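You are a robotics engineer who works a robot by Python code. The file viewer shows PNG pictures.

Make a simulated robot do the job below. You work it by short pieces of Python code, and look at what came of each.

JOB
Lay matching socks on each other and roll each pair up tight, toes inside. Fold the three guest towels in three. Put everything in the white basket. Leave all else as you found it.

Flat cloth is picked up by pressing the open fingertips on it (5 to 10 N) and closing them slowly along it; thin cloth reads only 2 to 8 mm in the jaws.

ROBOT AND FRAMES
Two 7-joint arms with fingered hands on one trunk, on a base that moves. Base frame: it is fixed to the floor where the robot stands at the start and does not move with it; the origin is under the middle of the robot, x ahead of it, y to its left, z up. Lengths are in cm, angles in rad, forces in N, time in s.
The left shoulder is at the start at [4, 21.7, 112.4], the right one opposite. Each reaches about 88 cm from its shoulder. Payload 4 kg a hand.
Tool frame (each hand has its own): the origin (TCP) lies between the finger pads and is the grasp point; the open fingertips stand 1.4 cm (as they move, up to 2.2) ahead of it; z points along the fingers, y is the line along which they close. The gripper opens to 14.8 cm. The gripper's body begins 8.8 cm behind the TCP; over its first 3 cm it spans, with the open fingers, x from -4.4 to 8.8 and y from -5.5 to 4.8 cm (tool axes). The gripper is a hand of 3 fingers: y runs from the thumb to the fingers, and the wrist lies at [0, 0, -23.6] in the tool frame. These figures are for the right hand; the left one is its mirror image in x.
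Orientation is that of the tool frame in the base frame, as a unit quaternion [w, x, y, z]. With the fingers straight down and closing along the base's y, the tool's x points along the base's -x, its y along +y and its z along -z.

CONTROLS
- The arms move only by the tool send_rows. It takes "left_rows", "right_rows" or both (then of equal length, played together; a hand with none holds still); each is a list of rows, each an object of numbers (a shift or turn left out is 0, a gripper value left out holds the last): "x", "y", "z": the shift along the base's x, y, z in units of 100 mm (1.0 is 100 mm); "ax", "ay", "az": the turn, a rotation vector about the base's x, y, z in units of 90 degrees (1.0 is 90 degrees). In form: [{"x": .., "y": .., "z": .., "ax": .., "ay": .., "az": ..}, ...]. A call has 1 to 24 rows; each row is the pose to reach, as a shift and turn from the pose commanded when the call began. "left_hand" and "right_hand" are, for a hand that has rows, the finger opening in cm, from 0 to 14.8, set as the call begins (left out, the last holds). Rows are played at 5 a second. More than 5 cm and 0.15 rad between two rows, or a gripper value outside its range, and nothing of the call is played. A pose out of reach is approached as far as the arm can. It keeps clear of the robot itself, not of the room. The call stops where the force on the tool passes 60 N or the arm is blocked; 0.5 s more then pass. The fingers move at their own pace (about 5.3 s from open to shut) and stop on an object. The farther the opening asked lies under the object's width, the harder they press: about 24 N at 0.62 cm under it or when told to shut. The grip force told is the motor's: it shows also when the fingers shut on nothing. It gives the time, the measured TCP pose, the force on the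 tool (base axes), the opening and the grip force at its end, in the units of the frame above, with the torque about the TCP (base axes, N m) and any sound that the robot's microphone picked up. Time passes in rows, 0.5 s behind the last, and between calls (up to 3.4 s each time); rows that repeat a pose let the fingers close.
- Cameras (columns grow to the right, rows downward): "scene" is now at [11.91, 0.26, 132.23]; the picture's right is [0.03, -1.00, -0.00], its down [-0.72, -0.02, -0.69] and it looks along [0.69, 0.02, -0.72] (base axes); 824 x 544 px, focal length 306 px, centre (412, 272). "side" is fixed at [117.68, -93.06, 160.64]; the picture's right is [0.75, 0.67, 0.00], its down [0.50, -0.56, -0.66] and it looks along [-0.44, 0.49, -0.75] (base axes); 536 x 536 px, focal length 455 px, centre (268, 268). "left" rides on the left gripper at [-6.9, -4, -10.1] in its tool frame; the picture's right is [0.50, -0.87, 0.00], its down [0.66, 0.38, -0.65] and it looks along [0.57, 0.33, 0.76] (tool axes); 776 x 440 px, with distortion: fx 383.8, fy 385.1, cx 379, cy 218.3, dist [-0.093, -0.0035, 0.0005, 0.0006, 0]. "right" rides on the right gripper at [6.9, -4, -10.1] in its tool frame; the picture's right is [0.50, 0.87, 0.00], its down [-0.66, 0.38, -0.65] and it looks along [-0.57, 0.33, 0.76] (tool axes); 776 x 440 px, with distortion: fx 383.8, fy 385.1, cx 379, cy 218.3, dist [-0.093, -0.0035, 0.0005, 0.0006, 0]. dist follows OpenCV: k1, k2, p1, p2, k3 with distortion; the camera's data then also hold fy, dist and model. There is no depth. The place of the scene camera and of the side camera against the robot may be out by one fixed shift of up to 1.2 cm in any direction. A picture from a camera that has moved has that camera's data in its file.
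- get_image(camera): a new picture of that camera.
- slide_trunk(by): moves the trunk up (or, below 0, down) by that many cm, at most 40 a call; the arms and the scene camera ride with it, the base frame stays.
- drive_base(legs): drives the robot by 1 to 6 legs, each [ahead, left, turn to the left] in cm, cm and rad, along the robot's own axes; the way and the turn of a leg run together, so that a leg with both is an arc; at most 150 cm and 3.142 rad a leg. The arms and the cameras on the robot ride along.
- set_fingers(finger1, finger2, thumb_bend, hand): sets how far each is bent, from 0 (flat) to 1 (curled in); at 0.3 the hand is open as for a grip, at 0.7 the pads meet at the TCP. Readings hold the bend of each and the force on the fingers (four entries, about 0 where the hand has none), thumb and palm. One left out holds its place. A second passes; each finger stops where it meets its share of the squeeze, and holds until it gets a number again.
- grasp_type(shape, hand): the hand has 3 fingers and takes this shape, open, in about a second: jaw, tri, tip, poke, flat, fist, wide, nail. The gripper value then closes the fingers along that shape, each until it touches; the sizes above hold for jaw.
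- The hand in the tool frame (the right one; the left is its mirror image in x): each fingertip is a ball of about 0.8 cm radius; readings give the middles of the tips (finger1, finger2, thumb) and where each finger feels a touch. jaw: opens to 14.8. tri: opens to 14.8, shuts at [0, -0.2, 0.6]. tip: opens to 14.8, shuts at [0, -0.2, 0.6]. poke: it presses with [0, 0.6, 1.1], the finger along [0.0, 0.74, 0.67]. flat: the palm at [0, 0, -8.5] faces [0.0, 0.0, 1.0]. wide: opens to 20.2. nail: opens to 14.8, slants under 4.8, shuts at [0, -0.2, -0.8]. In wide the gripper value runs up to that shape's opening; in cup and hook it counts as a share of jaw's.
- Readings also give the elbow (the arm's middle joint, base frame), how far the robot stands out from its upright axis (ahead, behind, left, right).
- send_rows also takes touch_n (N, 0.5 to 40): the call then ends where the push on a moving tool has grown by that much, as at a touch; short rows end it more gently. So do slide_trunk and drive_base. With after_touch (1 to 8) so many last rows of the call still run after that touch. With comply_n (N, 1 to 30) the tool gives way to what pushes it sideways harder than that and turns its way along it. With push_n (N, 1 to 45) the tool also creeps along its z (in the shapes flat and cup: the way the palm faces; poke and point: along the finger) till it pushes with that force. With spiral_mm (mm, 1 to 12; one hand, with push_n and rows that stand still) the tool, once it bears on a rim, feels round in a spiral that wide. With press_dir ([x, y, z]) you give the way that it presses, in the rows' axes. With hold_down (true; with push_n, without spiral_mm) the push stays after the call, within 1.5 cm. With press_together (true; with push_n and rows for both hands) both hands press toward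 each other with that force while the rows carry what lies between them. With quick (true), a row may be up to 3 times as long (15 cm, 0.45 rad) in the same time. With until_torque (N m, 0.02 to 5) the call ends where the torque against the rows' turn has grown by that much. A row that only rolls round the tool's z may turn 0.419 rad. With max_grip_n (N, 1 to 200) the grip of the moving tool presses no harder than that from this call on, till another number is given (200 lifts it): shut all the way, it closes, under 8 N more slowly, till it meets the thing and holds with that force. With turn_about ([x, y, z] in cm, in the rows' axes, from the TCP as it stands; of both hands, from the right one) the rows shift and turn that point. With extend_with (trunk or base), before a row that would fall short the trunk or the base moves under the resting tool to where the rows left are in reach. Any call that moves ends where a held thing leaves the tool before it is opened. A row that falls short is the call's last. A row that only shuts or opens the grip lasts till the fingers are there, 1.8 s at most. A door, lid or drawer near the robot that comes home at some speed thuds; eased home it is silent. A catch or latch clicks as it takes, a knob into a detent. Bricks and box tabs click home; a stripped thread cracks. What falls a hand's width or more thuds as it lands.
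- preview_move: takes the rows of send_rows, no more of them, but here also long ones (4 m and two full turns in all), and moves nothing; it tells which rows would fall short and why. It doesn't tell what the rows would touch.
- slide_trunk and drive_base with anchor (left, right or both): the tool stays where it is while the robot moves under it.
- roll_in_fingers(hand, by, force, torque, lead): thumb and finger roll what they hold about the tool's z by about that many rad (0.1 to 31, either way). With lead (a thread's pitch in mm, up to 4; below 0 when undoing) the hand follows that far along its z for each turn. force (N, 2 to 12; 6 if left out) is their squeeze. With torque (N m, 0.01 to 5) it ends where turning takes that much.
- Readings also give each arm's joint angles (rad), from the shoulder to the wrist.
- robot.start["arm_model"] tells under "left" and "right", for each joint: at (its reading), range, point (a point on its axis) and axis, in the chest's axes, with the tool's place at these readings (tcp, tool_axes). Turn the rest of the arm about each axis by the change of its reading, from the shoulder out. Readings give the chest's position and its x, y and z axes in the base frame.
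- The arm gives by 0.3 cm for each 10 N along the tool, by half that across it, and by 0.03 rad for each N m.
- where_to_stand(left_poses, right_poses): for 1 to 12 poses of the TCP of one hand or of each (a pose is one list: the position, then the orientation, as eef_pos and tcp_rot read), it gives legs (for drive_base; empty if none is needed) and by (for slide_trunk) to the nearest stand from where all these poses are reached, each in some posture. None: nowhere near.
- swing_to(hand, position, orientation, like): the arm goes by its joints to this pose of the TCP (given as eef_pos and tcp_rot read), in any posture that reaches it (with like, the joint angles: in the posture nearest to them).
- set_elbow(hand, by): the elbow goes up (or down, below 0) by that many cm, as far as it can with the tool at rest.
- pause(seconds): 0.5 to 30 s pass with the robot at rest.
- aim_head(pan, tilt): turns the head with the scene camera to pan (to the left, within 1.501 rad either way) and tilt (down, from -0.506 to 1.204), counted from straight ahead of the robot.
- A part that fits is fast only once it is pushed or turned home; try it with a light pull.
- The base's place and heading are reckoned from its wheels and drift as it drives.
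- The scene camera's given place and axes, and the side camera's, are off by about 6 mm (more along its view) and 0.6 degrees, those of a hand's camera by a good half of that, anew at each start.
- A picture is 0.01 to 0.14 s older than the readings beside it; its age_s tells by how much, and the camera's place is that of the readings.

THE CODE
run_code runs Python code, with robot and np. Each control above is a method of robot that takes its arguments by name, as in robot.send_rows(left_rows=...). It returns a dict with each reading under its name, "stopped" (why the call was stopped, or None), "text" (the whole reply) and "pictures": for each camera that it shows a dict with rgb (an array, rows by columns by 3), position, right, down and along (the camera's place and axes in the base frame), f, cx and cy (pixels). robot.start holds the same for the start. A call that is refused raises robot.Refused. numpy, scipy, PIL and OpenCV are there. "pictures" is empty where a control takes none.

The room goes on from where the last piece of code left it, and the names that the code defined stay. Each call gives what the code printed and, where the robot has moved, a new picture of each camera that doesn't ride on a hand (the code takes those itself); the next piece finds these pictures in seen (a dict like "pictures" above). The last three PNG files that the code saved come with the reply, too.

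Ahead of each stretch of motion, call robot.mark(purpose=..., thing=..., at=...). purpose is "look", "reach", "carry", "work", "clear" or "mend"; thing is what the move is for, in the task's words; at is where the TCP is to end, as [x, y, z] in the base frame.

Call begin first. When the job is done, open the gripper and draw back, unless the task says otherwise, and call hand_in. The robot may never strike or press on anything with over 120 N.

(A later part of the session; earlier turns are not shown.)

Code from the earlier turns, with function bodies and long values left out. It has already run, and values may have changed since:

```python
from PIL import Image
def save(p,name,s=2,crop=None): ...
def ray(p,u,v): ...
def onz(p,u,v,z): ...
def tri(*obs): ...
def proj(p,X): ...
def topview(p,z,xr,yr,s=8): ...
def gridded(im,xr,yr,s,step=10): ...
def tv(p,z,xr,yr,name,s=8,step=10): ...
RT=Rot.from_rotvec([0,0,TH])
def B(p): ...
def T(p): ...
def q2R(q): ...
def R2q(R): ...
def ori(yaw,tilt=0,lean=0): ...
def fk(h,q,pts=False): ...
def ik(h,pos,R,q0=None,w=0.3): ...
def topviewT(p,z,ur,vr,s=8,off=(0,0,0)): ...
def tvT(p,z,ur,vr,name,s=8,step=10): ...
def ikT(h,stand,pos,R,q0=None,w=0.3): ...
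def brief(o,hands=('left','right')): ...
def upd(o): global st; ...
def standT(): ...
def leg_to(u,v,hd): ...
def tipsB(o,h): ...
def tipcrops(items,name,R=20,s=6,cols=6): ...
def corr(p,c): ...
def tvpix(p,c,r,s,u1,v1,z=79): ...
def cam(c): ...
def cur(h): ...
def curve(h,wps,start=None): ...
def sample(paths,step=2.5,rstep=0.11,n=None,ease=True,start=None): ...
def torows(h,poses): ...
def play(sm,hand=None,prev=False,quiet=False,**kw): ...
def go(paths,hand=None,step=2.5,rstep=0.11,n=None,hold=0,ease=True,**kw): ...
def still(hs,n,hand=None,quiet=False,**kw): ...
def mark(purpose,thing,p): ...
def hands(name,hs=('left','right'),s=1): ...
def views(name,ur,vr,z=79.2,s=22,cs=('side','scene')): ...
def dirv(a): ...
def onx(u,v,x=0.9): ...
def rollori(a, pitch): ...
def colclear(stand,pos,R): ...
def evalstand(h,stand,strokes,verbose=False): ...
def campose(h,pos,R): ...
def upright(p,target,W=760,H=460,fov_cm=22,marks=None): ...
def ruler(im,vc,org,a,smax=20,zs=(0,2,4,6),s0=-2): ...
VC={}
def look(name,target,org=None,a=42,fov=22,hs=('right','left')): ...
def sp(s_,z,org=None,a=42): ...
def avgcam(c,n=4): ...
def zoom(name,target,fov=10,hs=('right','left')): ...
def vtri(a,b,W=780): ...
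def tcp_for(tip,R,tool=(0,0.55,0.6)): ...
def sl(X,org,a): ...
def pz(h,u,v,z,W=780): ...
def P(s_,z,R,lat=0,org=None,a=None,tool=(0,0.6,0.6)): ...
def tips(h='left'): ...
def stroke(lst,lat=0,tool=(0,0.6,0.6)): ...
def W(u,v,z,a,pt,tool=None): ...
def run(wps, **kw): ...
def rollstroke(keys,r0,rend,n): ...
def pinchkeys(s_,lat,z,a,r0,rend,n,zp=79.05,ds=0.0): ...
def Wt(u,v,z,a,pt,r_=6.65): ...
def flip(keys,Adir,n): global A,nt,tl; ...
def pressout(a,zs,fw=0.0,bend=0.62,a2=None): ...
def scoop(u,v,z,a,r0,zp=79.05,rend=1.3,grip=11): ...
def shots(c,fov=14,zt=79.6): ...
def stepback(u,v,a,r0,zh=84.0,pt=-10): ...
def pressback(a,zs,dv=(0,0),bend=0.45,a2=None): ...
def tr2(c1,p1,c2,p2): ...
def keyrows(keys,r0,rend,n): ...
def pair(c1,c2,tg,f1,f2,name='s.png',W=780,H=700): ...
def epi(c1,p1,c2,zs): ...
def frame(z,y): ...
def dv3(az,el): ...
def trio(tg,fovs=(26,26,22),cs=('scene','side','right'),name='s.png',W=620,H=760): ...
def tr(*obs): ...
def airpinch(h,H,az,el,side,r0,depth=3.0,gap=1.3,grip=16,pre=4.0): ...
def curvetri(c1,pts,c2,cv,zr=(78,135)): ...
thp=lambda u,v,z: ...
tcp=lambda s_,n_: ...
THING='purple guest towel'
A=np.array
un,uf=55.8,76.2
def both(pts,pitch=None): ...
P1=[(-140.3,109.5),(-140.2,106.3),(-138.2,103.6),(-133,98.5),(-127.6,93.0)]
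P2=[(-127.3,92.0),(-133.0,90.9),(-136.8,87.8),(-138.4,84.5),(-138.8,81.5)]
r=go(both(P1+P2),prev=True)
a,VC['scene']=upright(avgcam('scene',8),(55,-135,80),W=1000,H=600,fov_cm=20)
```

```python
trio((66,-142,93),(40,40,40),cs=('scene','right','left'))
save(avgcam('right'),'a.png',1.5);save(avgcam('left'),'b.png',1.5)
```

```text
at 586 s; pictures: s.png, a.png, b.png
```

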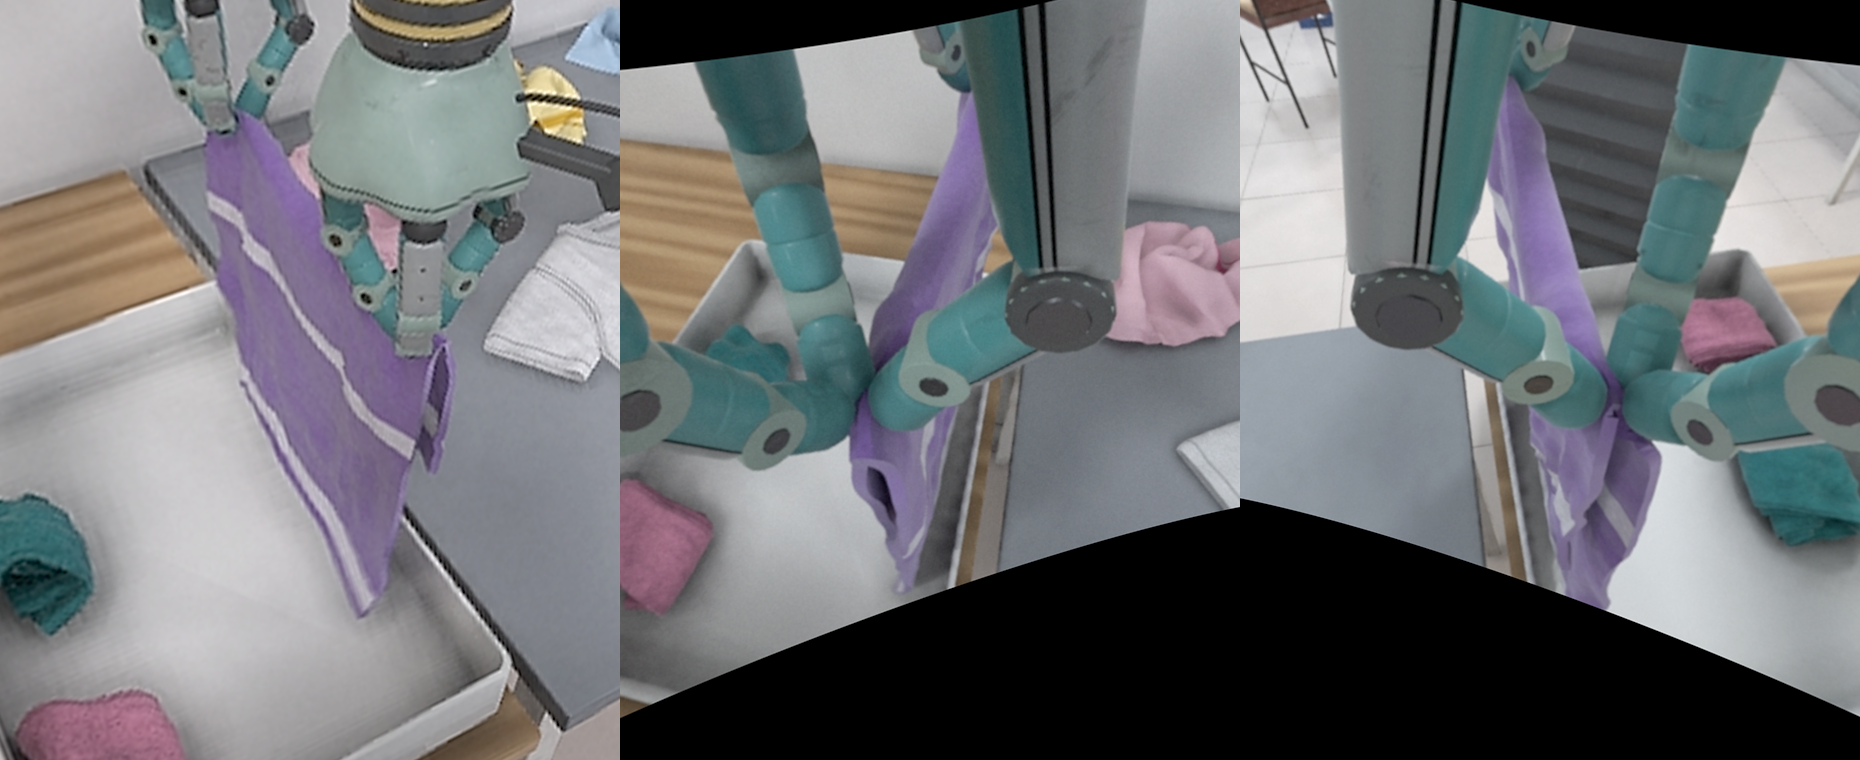

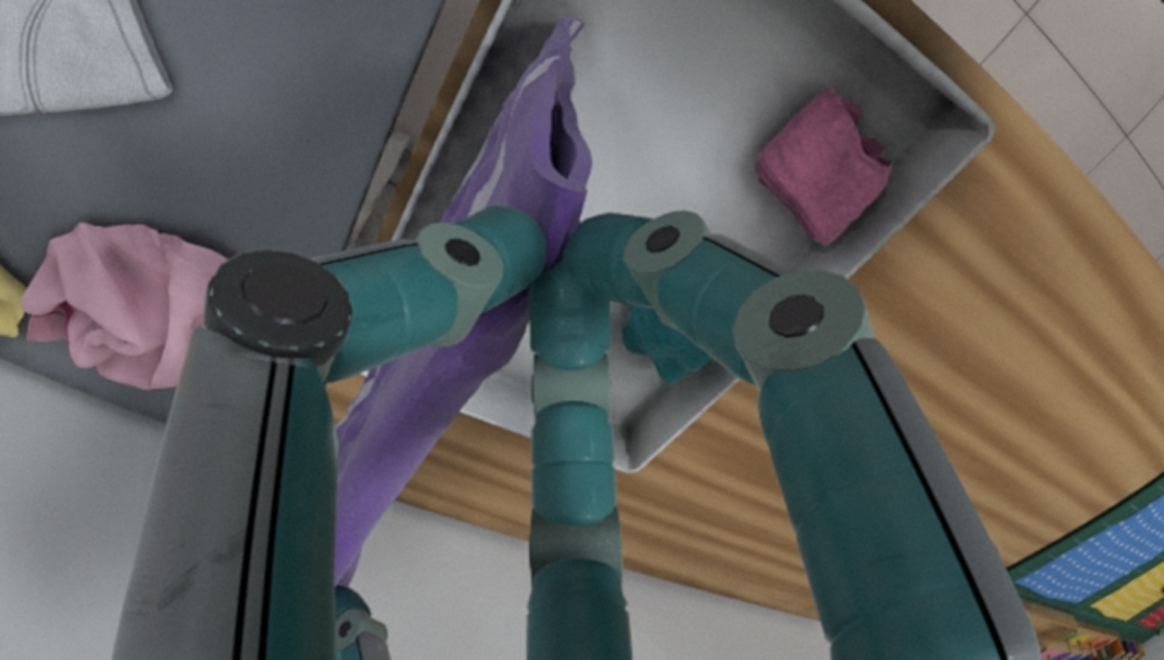

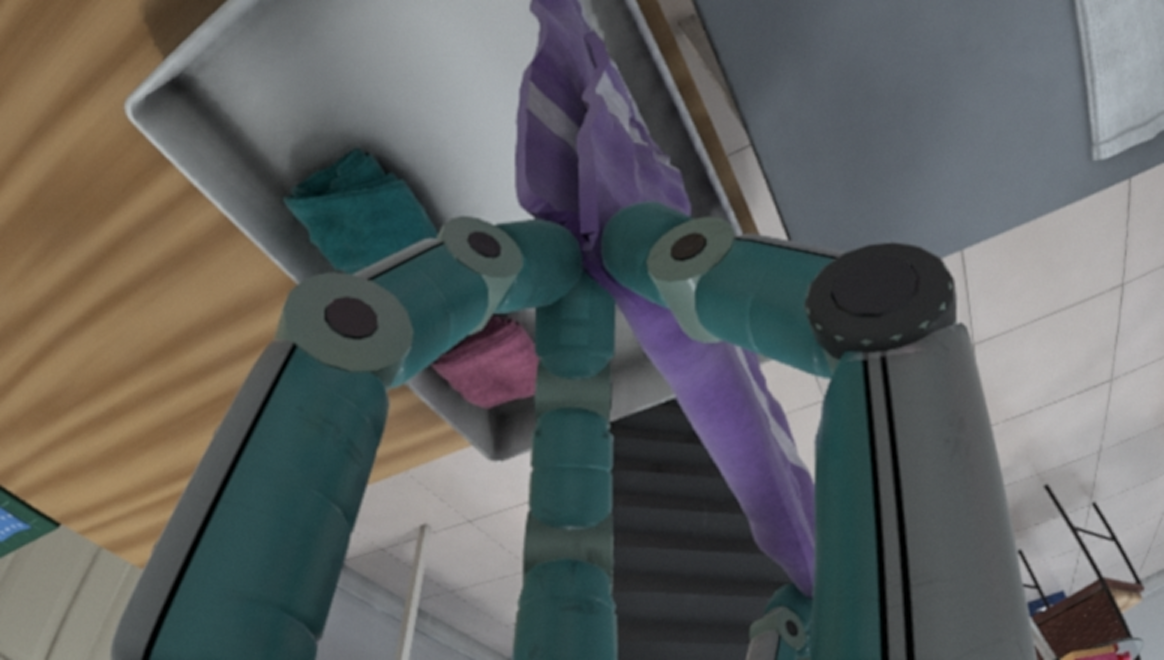

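```python
def onv(c,x,y,v):
    o,d=ray(c,x,y);o=T(o);d=RT.inv().apply(d);return (o+d*(v-o[1])/d[1]).round(1)
def onu(c,x,y,u):
    o,d=ray(c,x,y);o=T(o);d=RT.inv().apply(d);return (o+d*(u-o[0])/d[0]).round(1)
s_=VC['scene']
print('near bottom',tr(('scene',360,617),('right',897-620,593)))
for u in (54,55,56): print('near bottom',onu(s_,360,617,u),' near midstripe',onu(s_,413,448,u),'P1 near',onu(s_,434,472,u))
for u in (77,78,79): print('far bottom',onu(s_,240,380,u),' far midstripe',onu(s_,208,200,u))
for u in (77,78,79): print('left cam: P1 far corner',onu(VC['left'],1567-1240,552,u),'far midstripe',onu(VC['left'],1630-1240,530,u))
print(tr(('scene',208,200),('left',1632-1240,528)))
```

```text
near bottom (array([  56.35, -141.13,   77.76]), array([0.56, 0.56]))
near bottom [  54.  -138.9   83.9]  near midstripe [  54.  -141.5   99.4] P1 near [  54.  -143.2   96.2]
near bottom [  55.  -139.6   81.8]  near midstripe [  55.  -142.3   97.8] P1 near [  55.  -144.    94.5]
near bottom [  56.  -140.3   79.6]  near midstripe [  56.  -143.1   96.3] P1 near [  56.  -144.9   92.8]
far bottom [  77.  -141.9   82.5]  far midstripe [  77.  -140.6  100.6]
far bottom [  78.  -142.3   81.3]  far midstripe [  78.  -141.    99.7]
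far bottom [  79.  -142.8   80.1]  far midstripe [  79.  -141.4   98.9]
left cam: P1 far corner [  77.  -143.3   94.1] far midstripe [  77.  -140.4   95.7]
left cam: P1 far corner [  78.  -143.7   98.1] far midstripe [  78.  -141.2   99.4]
left cam: P1 far corner [  79. -144.  102.] far midstripe [  79.  -142.   103.1]
(array([  78.04, -141.11,   99.68]), array([0.07, 0.07]))
at 586 s; pictures: none, as the robot has not moved
```

```python
mark('mend',THING,(un,-133,102.8))
go(both([(-142.3,105.6),(-141.6,104.7),(-139,104.6),(-136,104.3),(-133,102.8)]),step=0.8)
trio((62,-139,84),(30,30,30),cs=('scene','right','left'))
```

```text
t 589.6 stopped: None
  left T [  76.21 -132.98  102.79] F [-0.3, -0.7, 0.0] w 1.22 gf 16.1 bend [0.71, 0.72, 0.62] ff [0.0, 0.0, 0.1, 0.0, 0.0, 0.0] q [ 1.81  0.7  -1.83  1.39 -1.95  1.81 -0.79]
  right T [  55.74 -132.99  102.8 ] F [-0.5, -0.6, -0.6] w 0.65 gf 15.9 bend [0.7, 0.72, 0.64] ff [0.1, 0.0, 0.0, 0.1, 0.0, 0.0] q [ 1.62 -0.17 -1.47  1.44 -2.23  2.05  1.82]
at 590 s; pictures: scene, side, s.png
```

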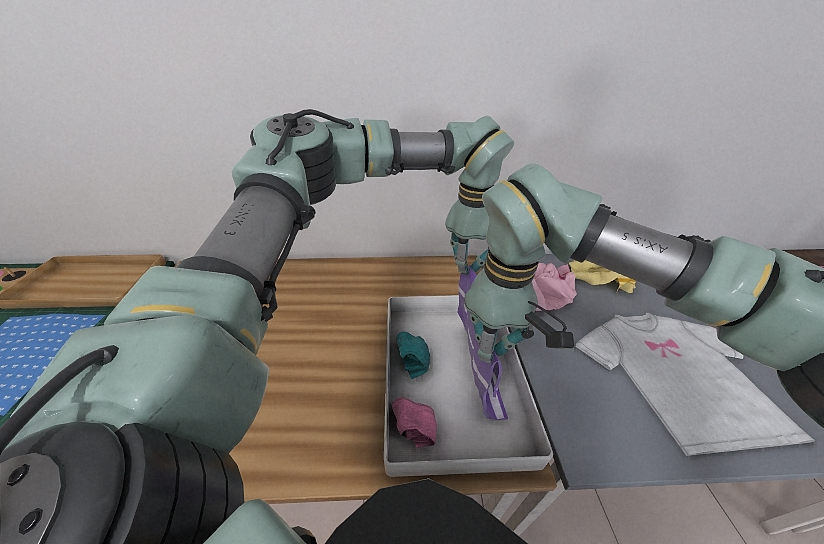

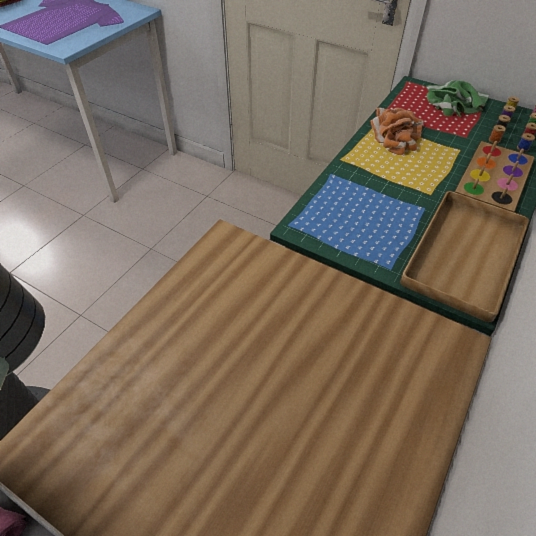

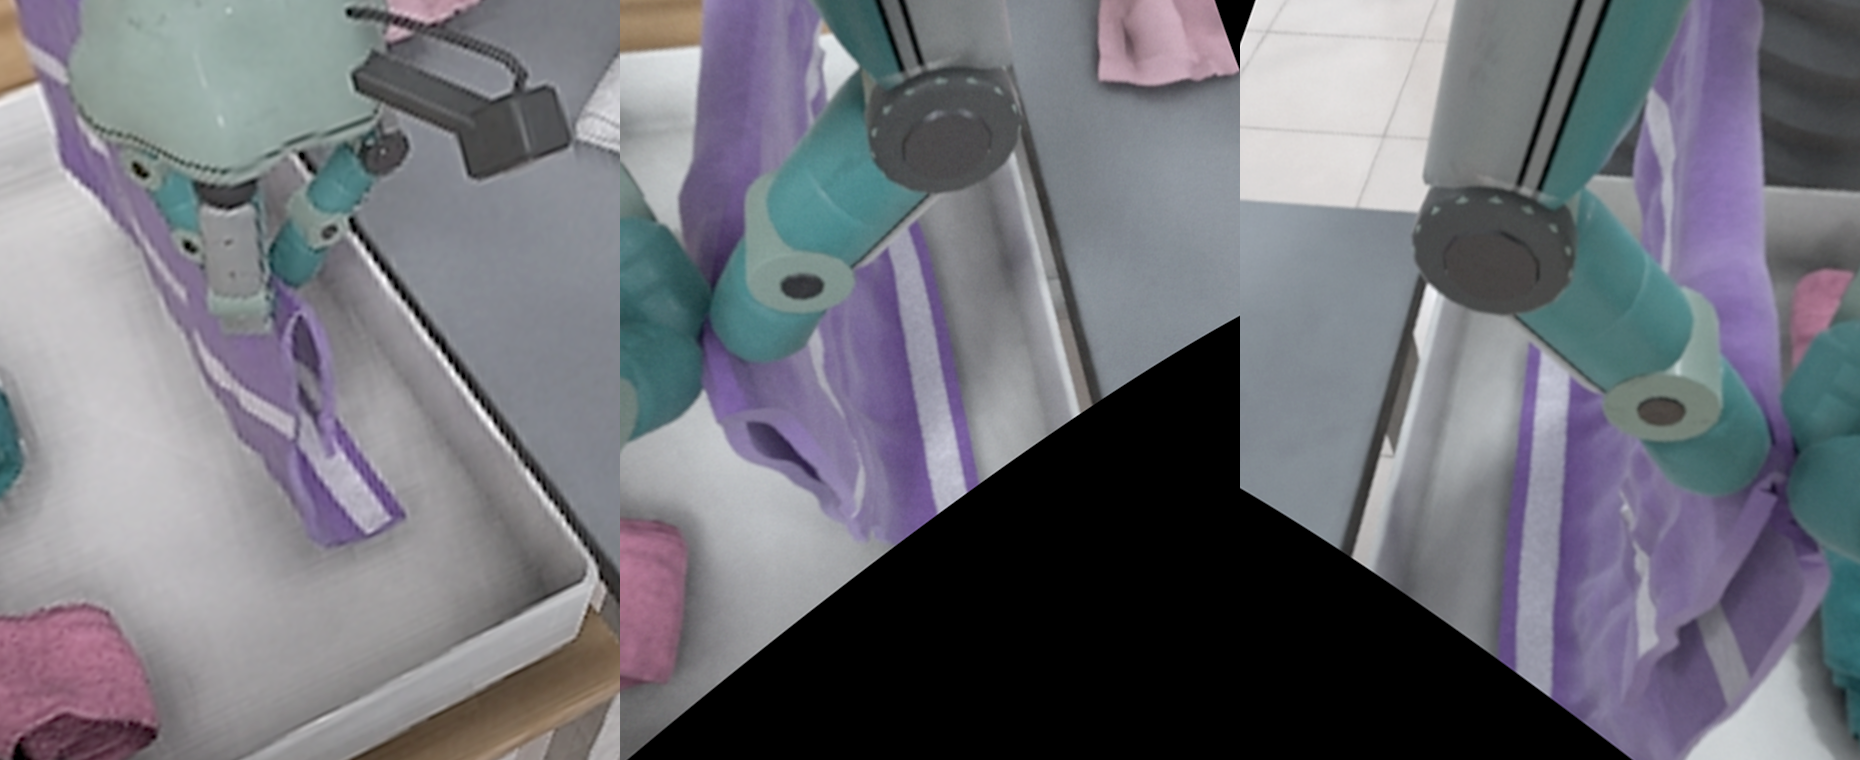

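```python
print(T(onz(VC['scene'],405,516,78.9)).round(1),T(onz(VC['right'],978-620,485,78.9)).round(1),T(onz(VC['right'],920-620,222,78.9)).round(1),T(onz(VC['left'],1500-1240,640,78.9)).round(1))
mark('work',THING,(un,-126.6,93))
go(both([(-129.8,98.5),(-126.6,93.0)]),step=1.1)
Image.fromarray(np.hstack([tvT(avgcam(c),79.2,(48,84),(-147,-120),None,22,5) for c in ('scene','right','left')])).save('c.png')
trio((60,-132,84),(30,30,30),cs=('scene','right','left'))
```

```text
[  55.7 -140.9   78.9] [  57.9 -141.    78.9] [  75.5 -140.3   78.9] [  73.  -140.2   78.9]
t 593.3 stopped: None
  left T [  76.15 -126.63   92.99] F [-0.3, -0.2, 0.6] w 1.22 gf 15.8 bend [0.71, 0.72, 0.62] ff [0.1, 0.1, 0.1, 0.0, 0.1, 0.0] q [ 1.64  0.87 -1.84  1.54 -2.    1.62 -0.71]
  right T [  55.83 -126.58   93.  ] F [-0.5, -0.4, -0.3] w 0.65 gf 16.1 bend [0.7, 0.72, 0.64] ff [0.0, 0.0, 0.0, 0.0, 0.0, 0.0] q [ 1.42 -0.31 -1.58  1.38 -2.34  1.92  1.95]
at 593 s; pictures: scene, side, c.png, s.png
```

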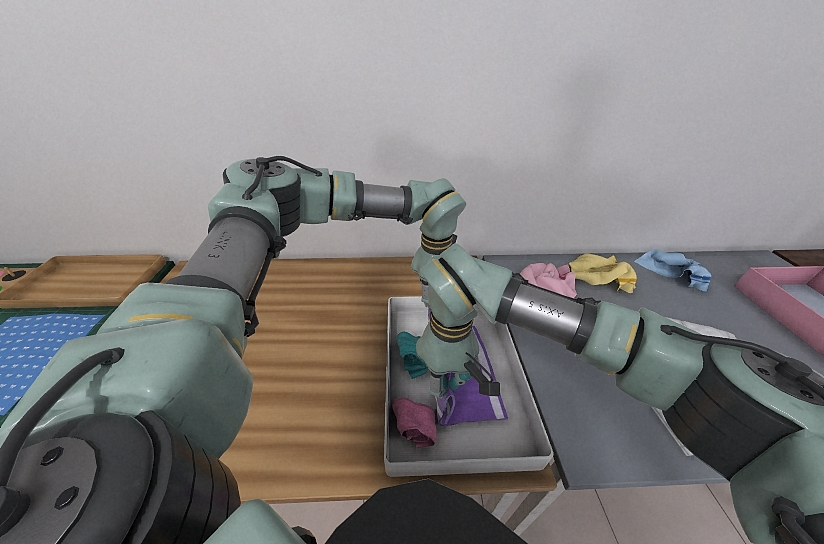

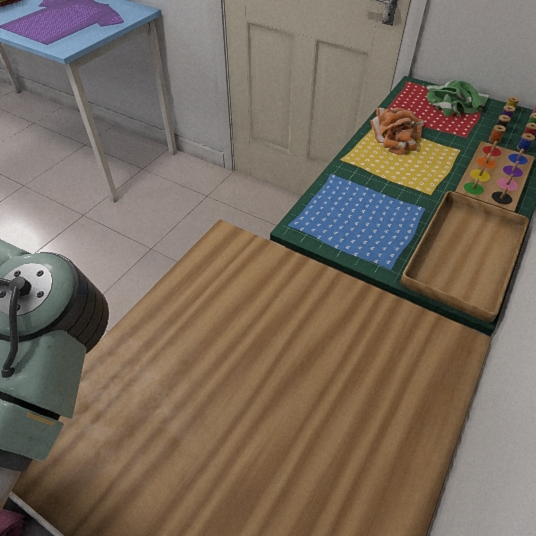

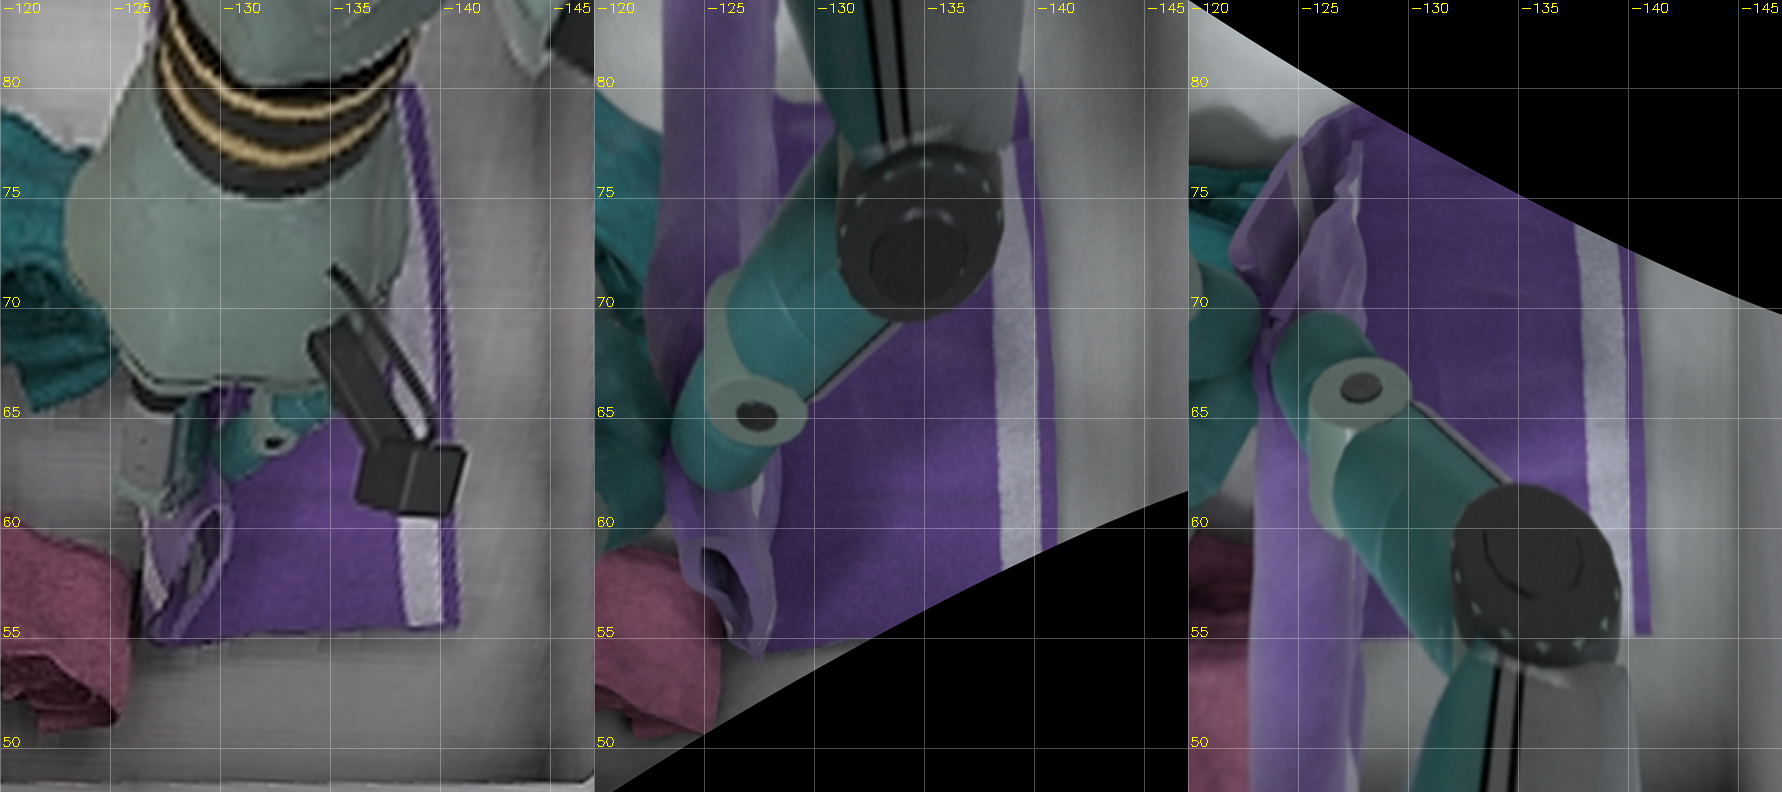

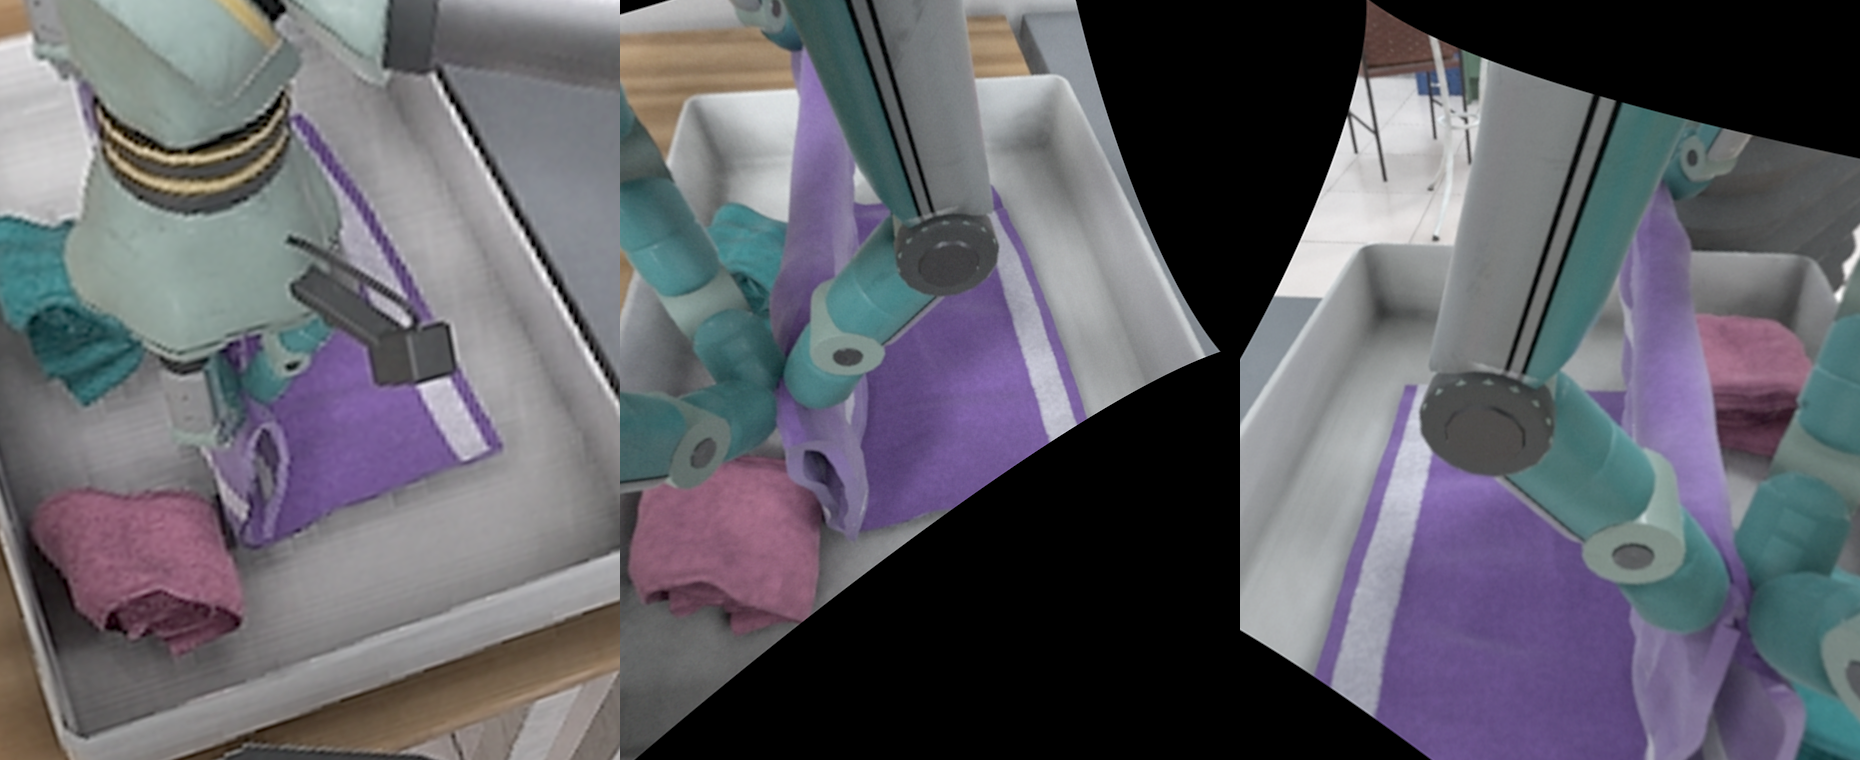

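```python
def both(pts,pitch=None,skew=None):
    L=[];R_=[]
    for i,(v,z) in enumerate(pts):
        sk=0 if skew is None else skew[i]
        R=rollori(270+np.degrees(sk/10.2),0 if pitch is None else pitch[i])
        L.append((A([uf,v+sk,z]),R));R_.append((A([un,v-sk,z]),R))
    return {'left':L,'right':R_}
un,uf=56.2,76.6
P2=[(-127.6,91.8),(-130.5,91.3),(-134,89.2),(-136.5,86),(-137.6,83.2)]
mark('work',THING,(un,-138.3,81.2))
go(both(P2,[0,4,10,10,6],[.3,.5,.6,.6,.6]),step=1.0)
Image.fromarray(np.hstack([tvT(avgcam(c),79.8,(48,84),(-147,-120),None,22,5) for c in ('scene','right','left')])).save('c.png')
trio((60,-135,81),(26,26,26),cs=('scene','right','left'))
```

```text
t 597.7 stopped: None
  left T [  76.68 -137.02   83.17] F [-0.4, -0.3, 0.1] w 1.22 gf 15.7 bend [0.71, 0.72, 0.62] ff [0.0, 0.0, 0.0, 0.0, 0.0, 0.0] q [ 1.43  0.45 -1.85  1.   -1.99  1.56 -0.72]
  right T [  56.2  -138.27   83.18] F [-0.5, -0.1, 0.3] w 0.65 gf 16.1 bend [0.7, 0.72, 0.64] ff [0.1, 0.1, 0.0, 0.0, 0.1, 0.0] q [ 1.26 -0.06 -1.61  1.3  -2.31  1.7   1.67]
at 598 s; pictures: scene, side, c.png, s.png
```

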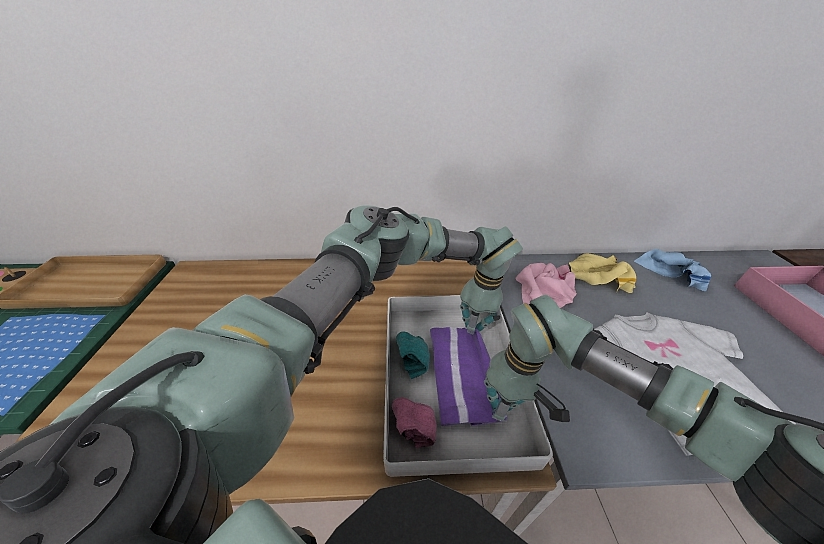

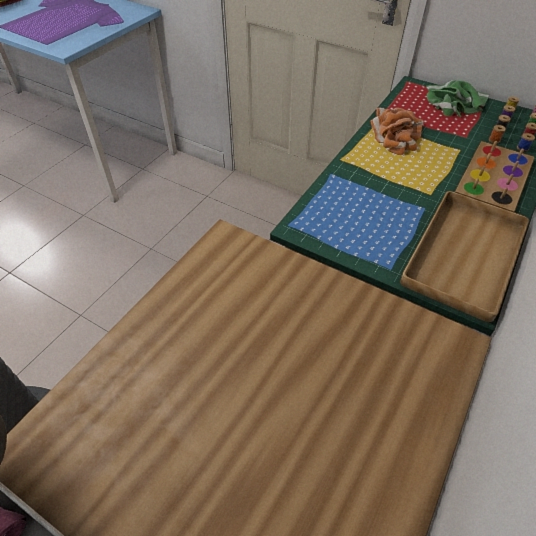

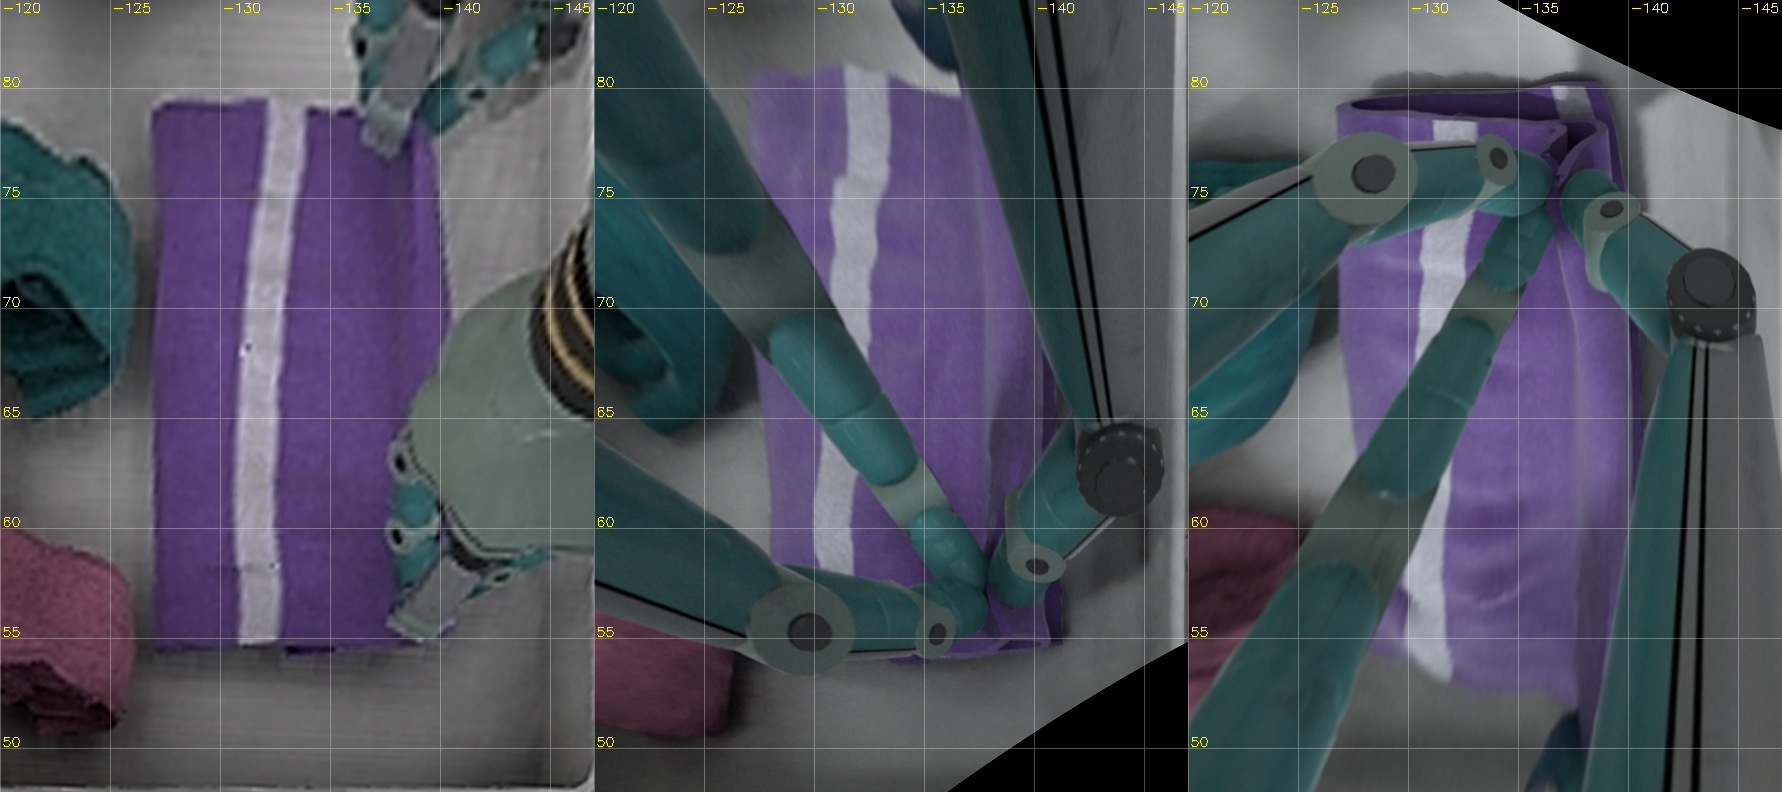

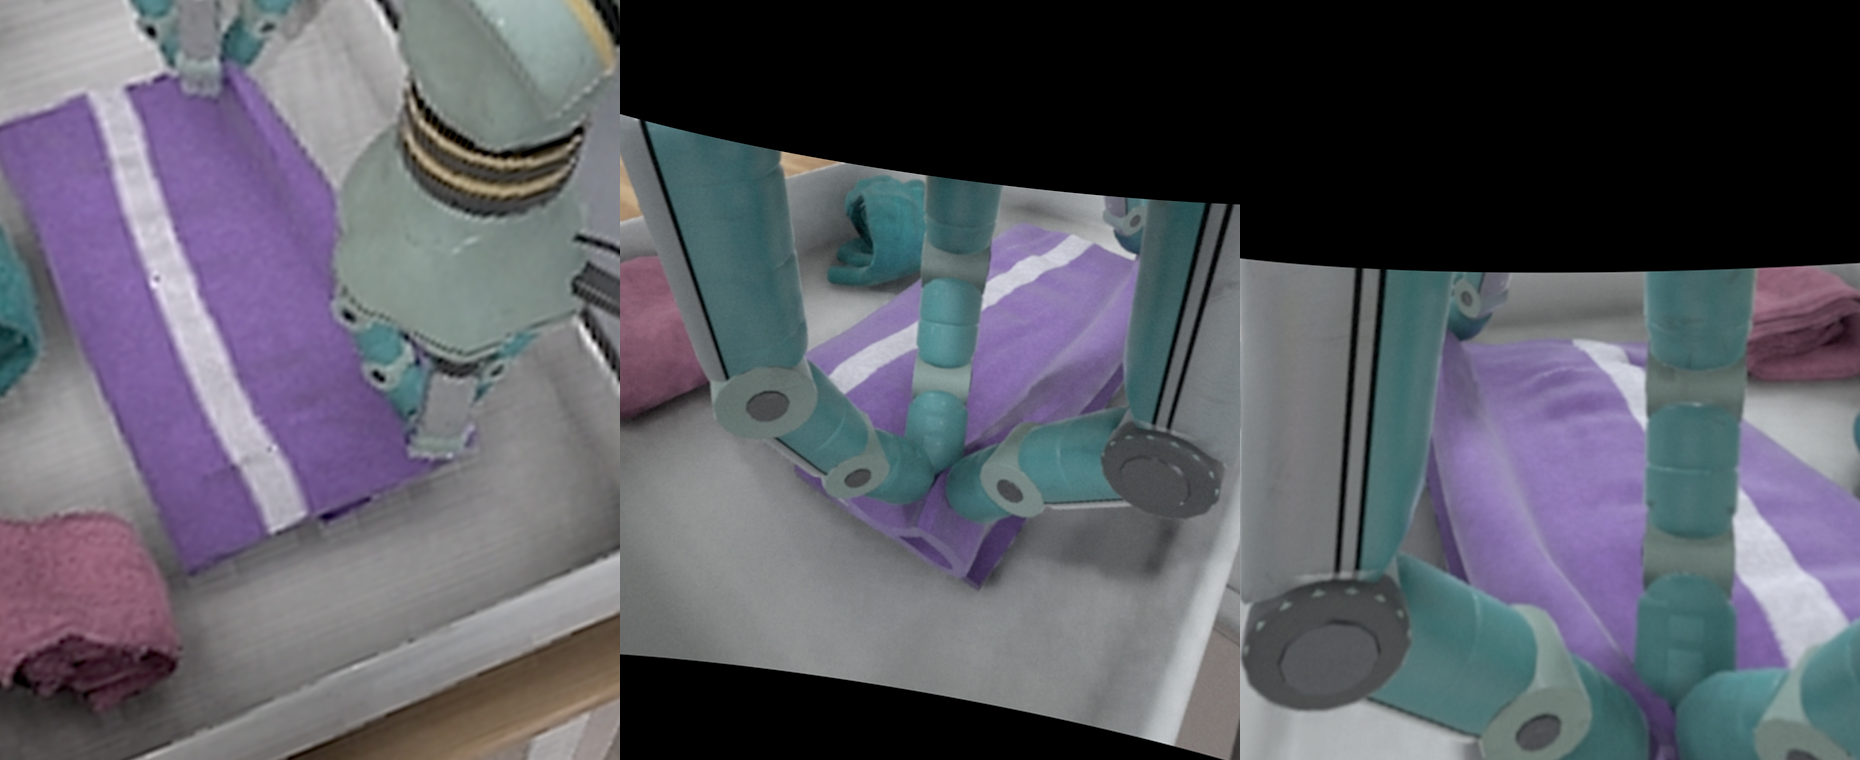

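```python
a,VC['scene']=upright(avgcam('scene',10),(54.5,-133,80),W=900,H=500,fov_cm=16)
b,VC['right']=upright(avgcam('right',6),(54.5,-134,80),W=900,H=500,fov_cm=16)
c,VC['left']=upright(avgcam('left',6),(79,-133,80),W=900,H=500,fov_cm=16)
Image.fromarray(np.vstack([np.hstack([a,b]),np.hstack([c,np.clip(255*(c/255.)**0.55,0,255).astype(np.uint8)])])).save('a.png')
```

```text
at 598 s; pictures: a.png
```

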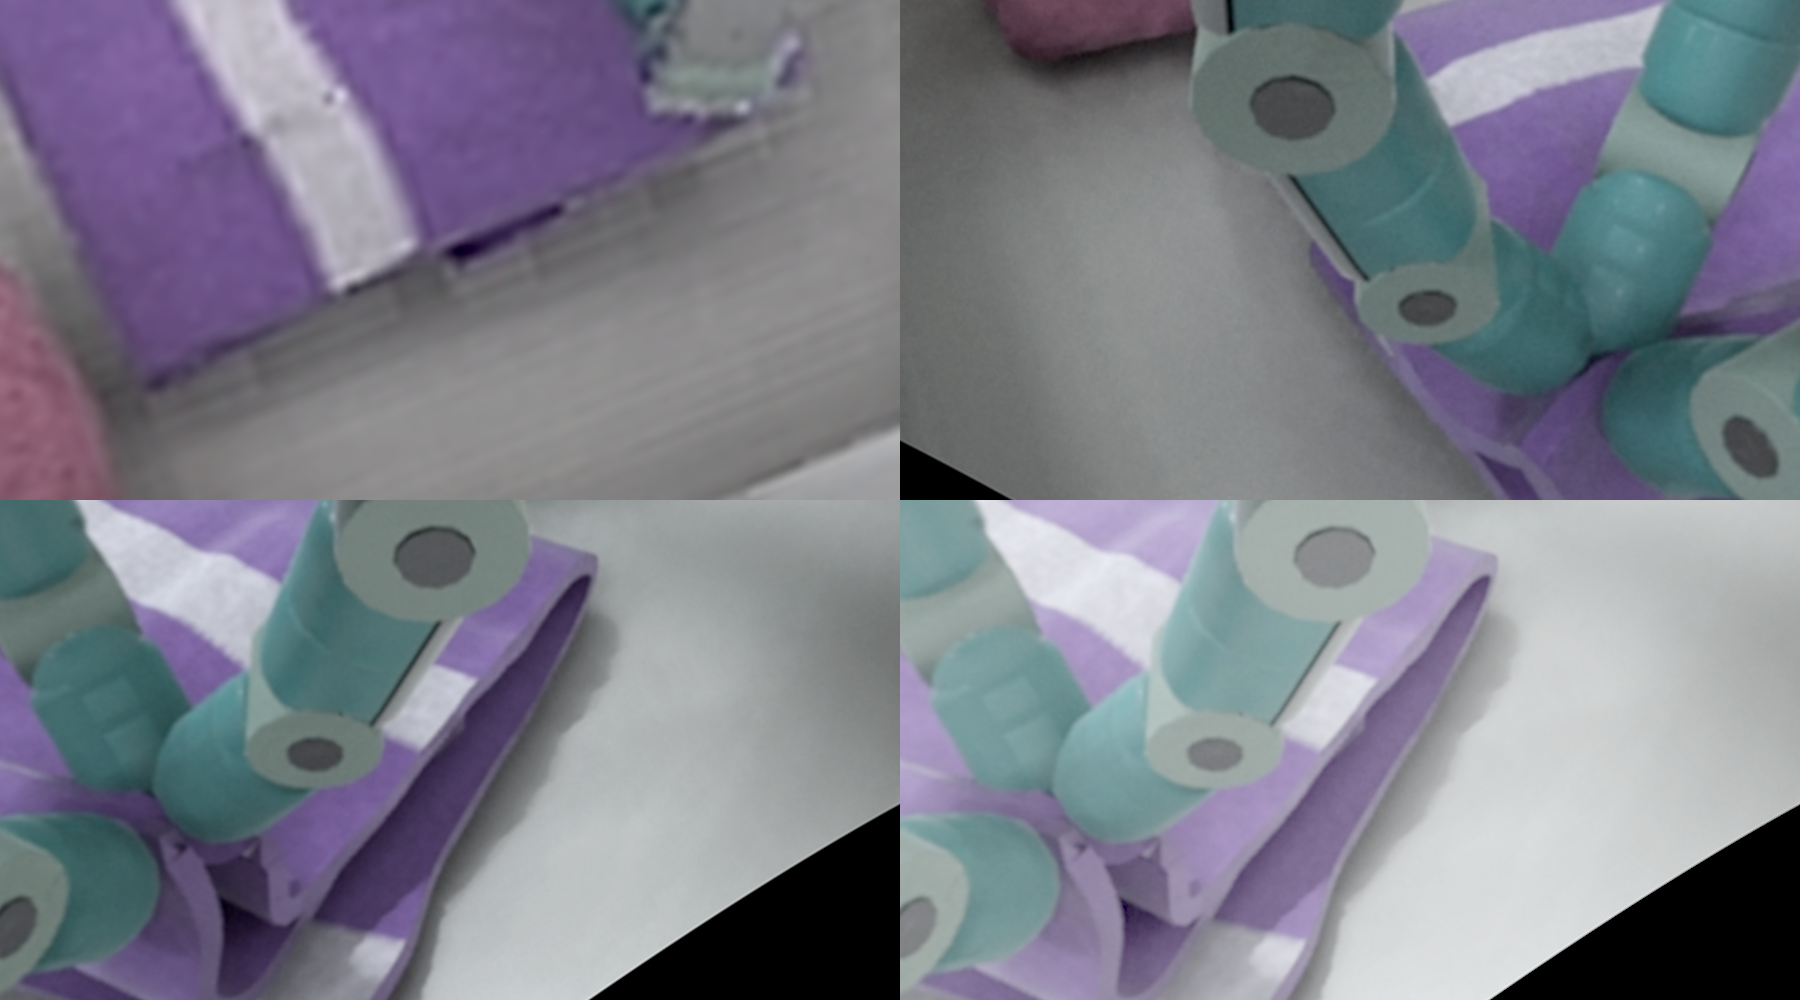

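```python
mark('mend',THING,(un,-127,90.3))
go(both([(-136.3,86),(-133.3,89.3),(-129.5,91.2),(-126.4,91.4),(-126.8,90.3)],[10,10,4,0,0],[.6,.6,.5,.4,.4]),step=1.1)
a,VC['scene']=upright(avgcam('scene',10),(54.5,-128,83),W=620,H=760,fov_cm=14)
b,VC['right']=upright(avgcam('right',6),(54.5,-128,83),W=620,H=760,fov_cm=14)
c,VC['left']=upright(avgcam('left',6),(78,-127,83),W=620,H=760,fov_cm=14)
Image.fromarray(np.hstack([a,b,c])).save('a.png')
Image.fromarray(np.hstack([tvT(avgcam(c),79.3,(48,84),(-147,-120),None,22,5) for c in ('scene','right','left')])).save('c.png')
```

```text
t 601.7 stopped: None
  left T [  76.59 -126.29   90.36] F [-0.4, -0.6, -0.1] w 1.22 gf 16.1 bend [0.71, 0.72, 0.62] ff [0.0, 0.0, 0.0, 0.0, 0.1, 0.0] q [ 1.58  0.86 -1.84  1.51 -2.01  1.56 -0.65]
  right T [  56.16 -127.13   90.28] F [-0.7, -0.7, -0.1] w 0.65 gf 15.9 bend [0.7, 0.72, 0.64] ff [0.0, 0.0, 0.0, 0.1, 0.1, 0.0] q [ 1.37 -0.3  -1.61  1.35 -2.36  1.87  1.9 ]
at 602 s; pictures: scene, side, a.png, c.png
```

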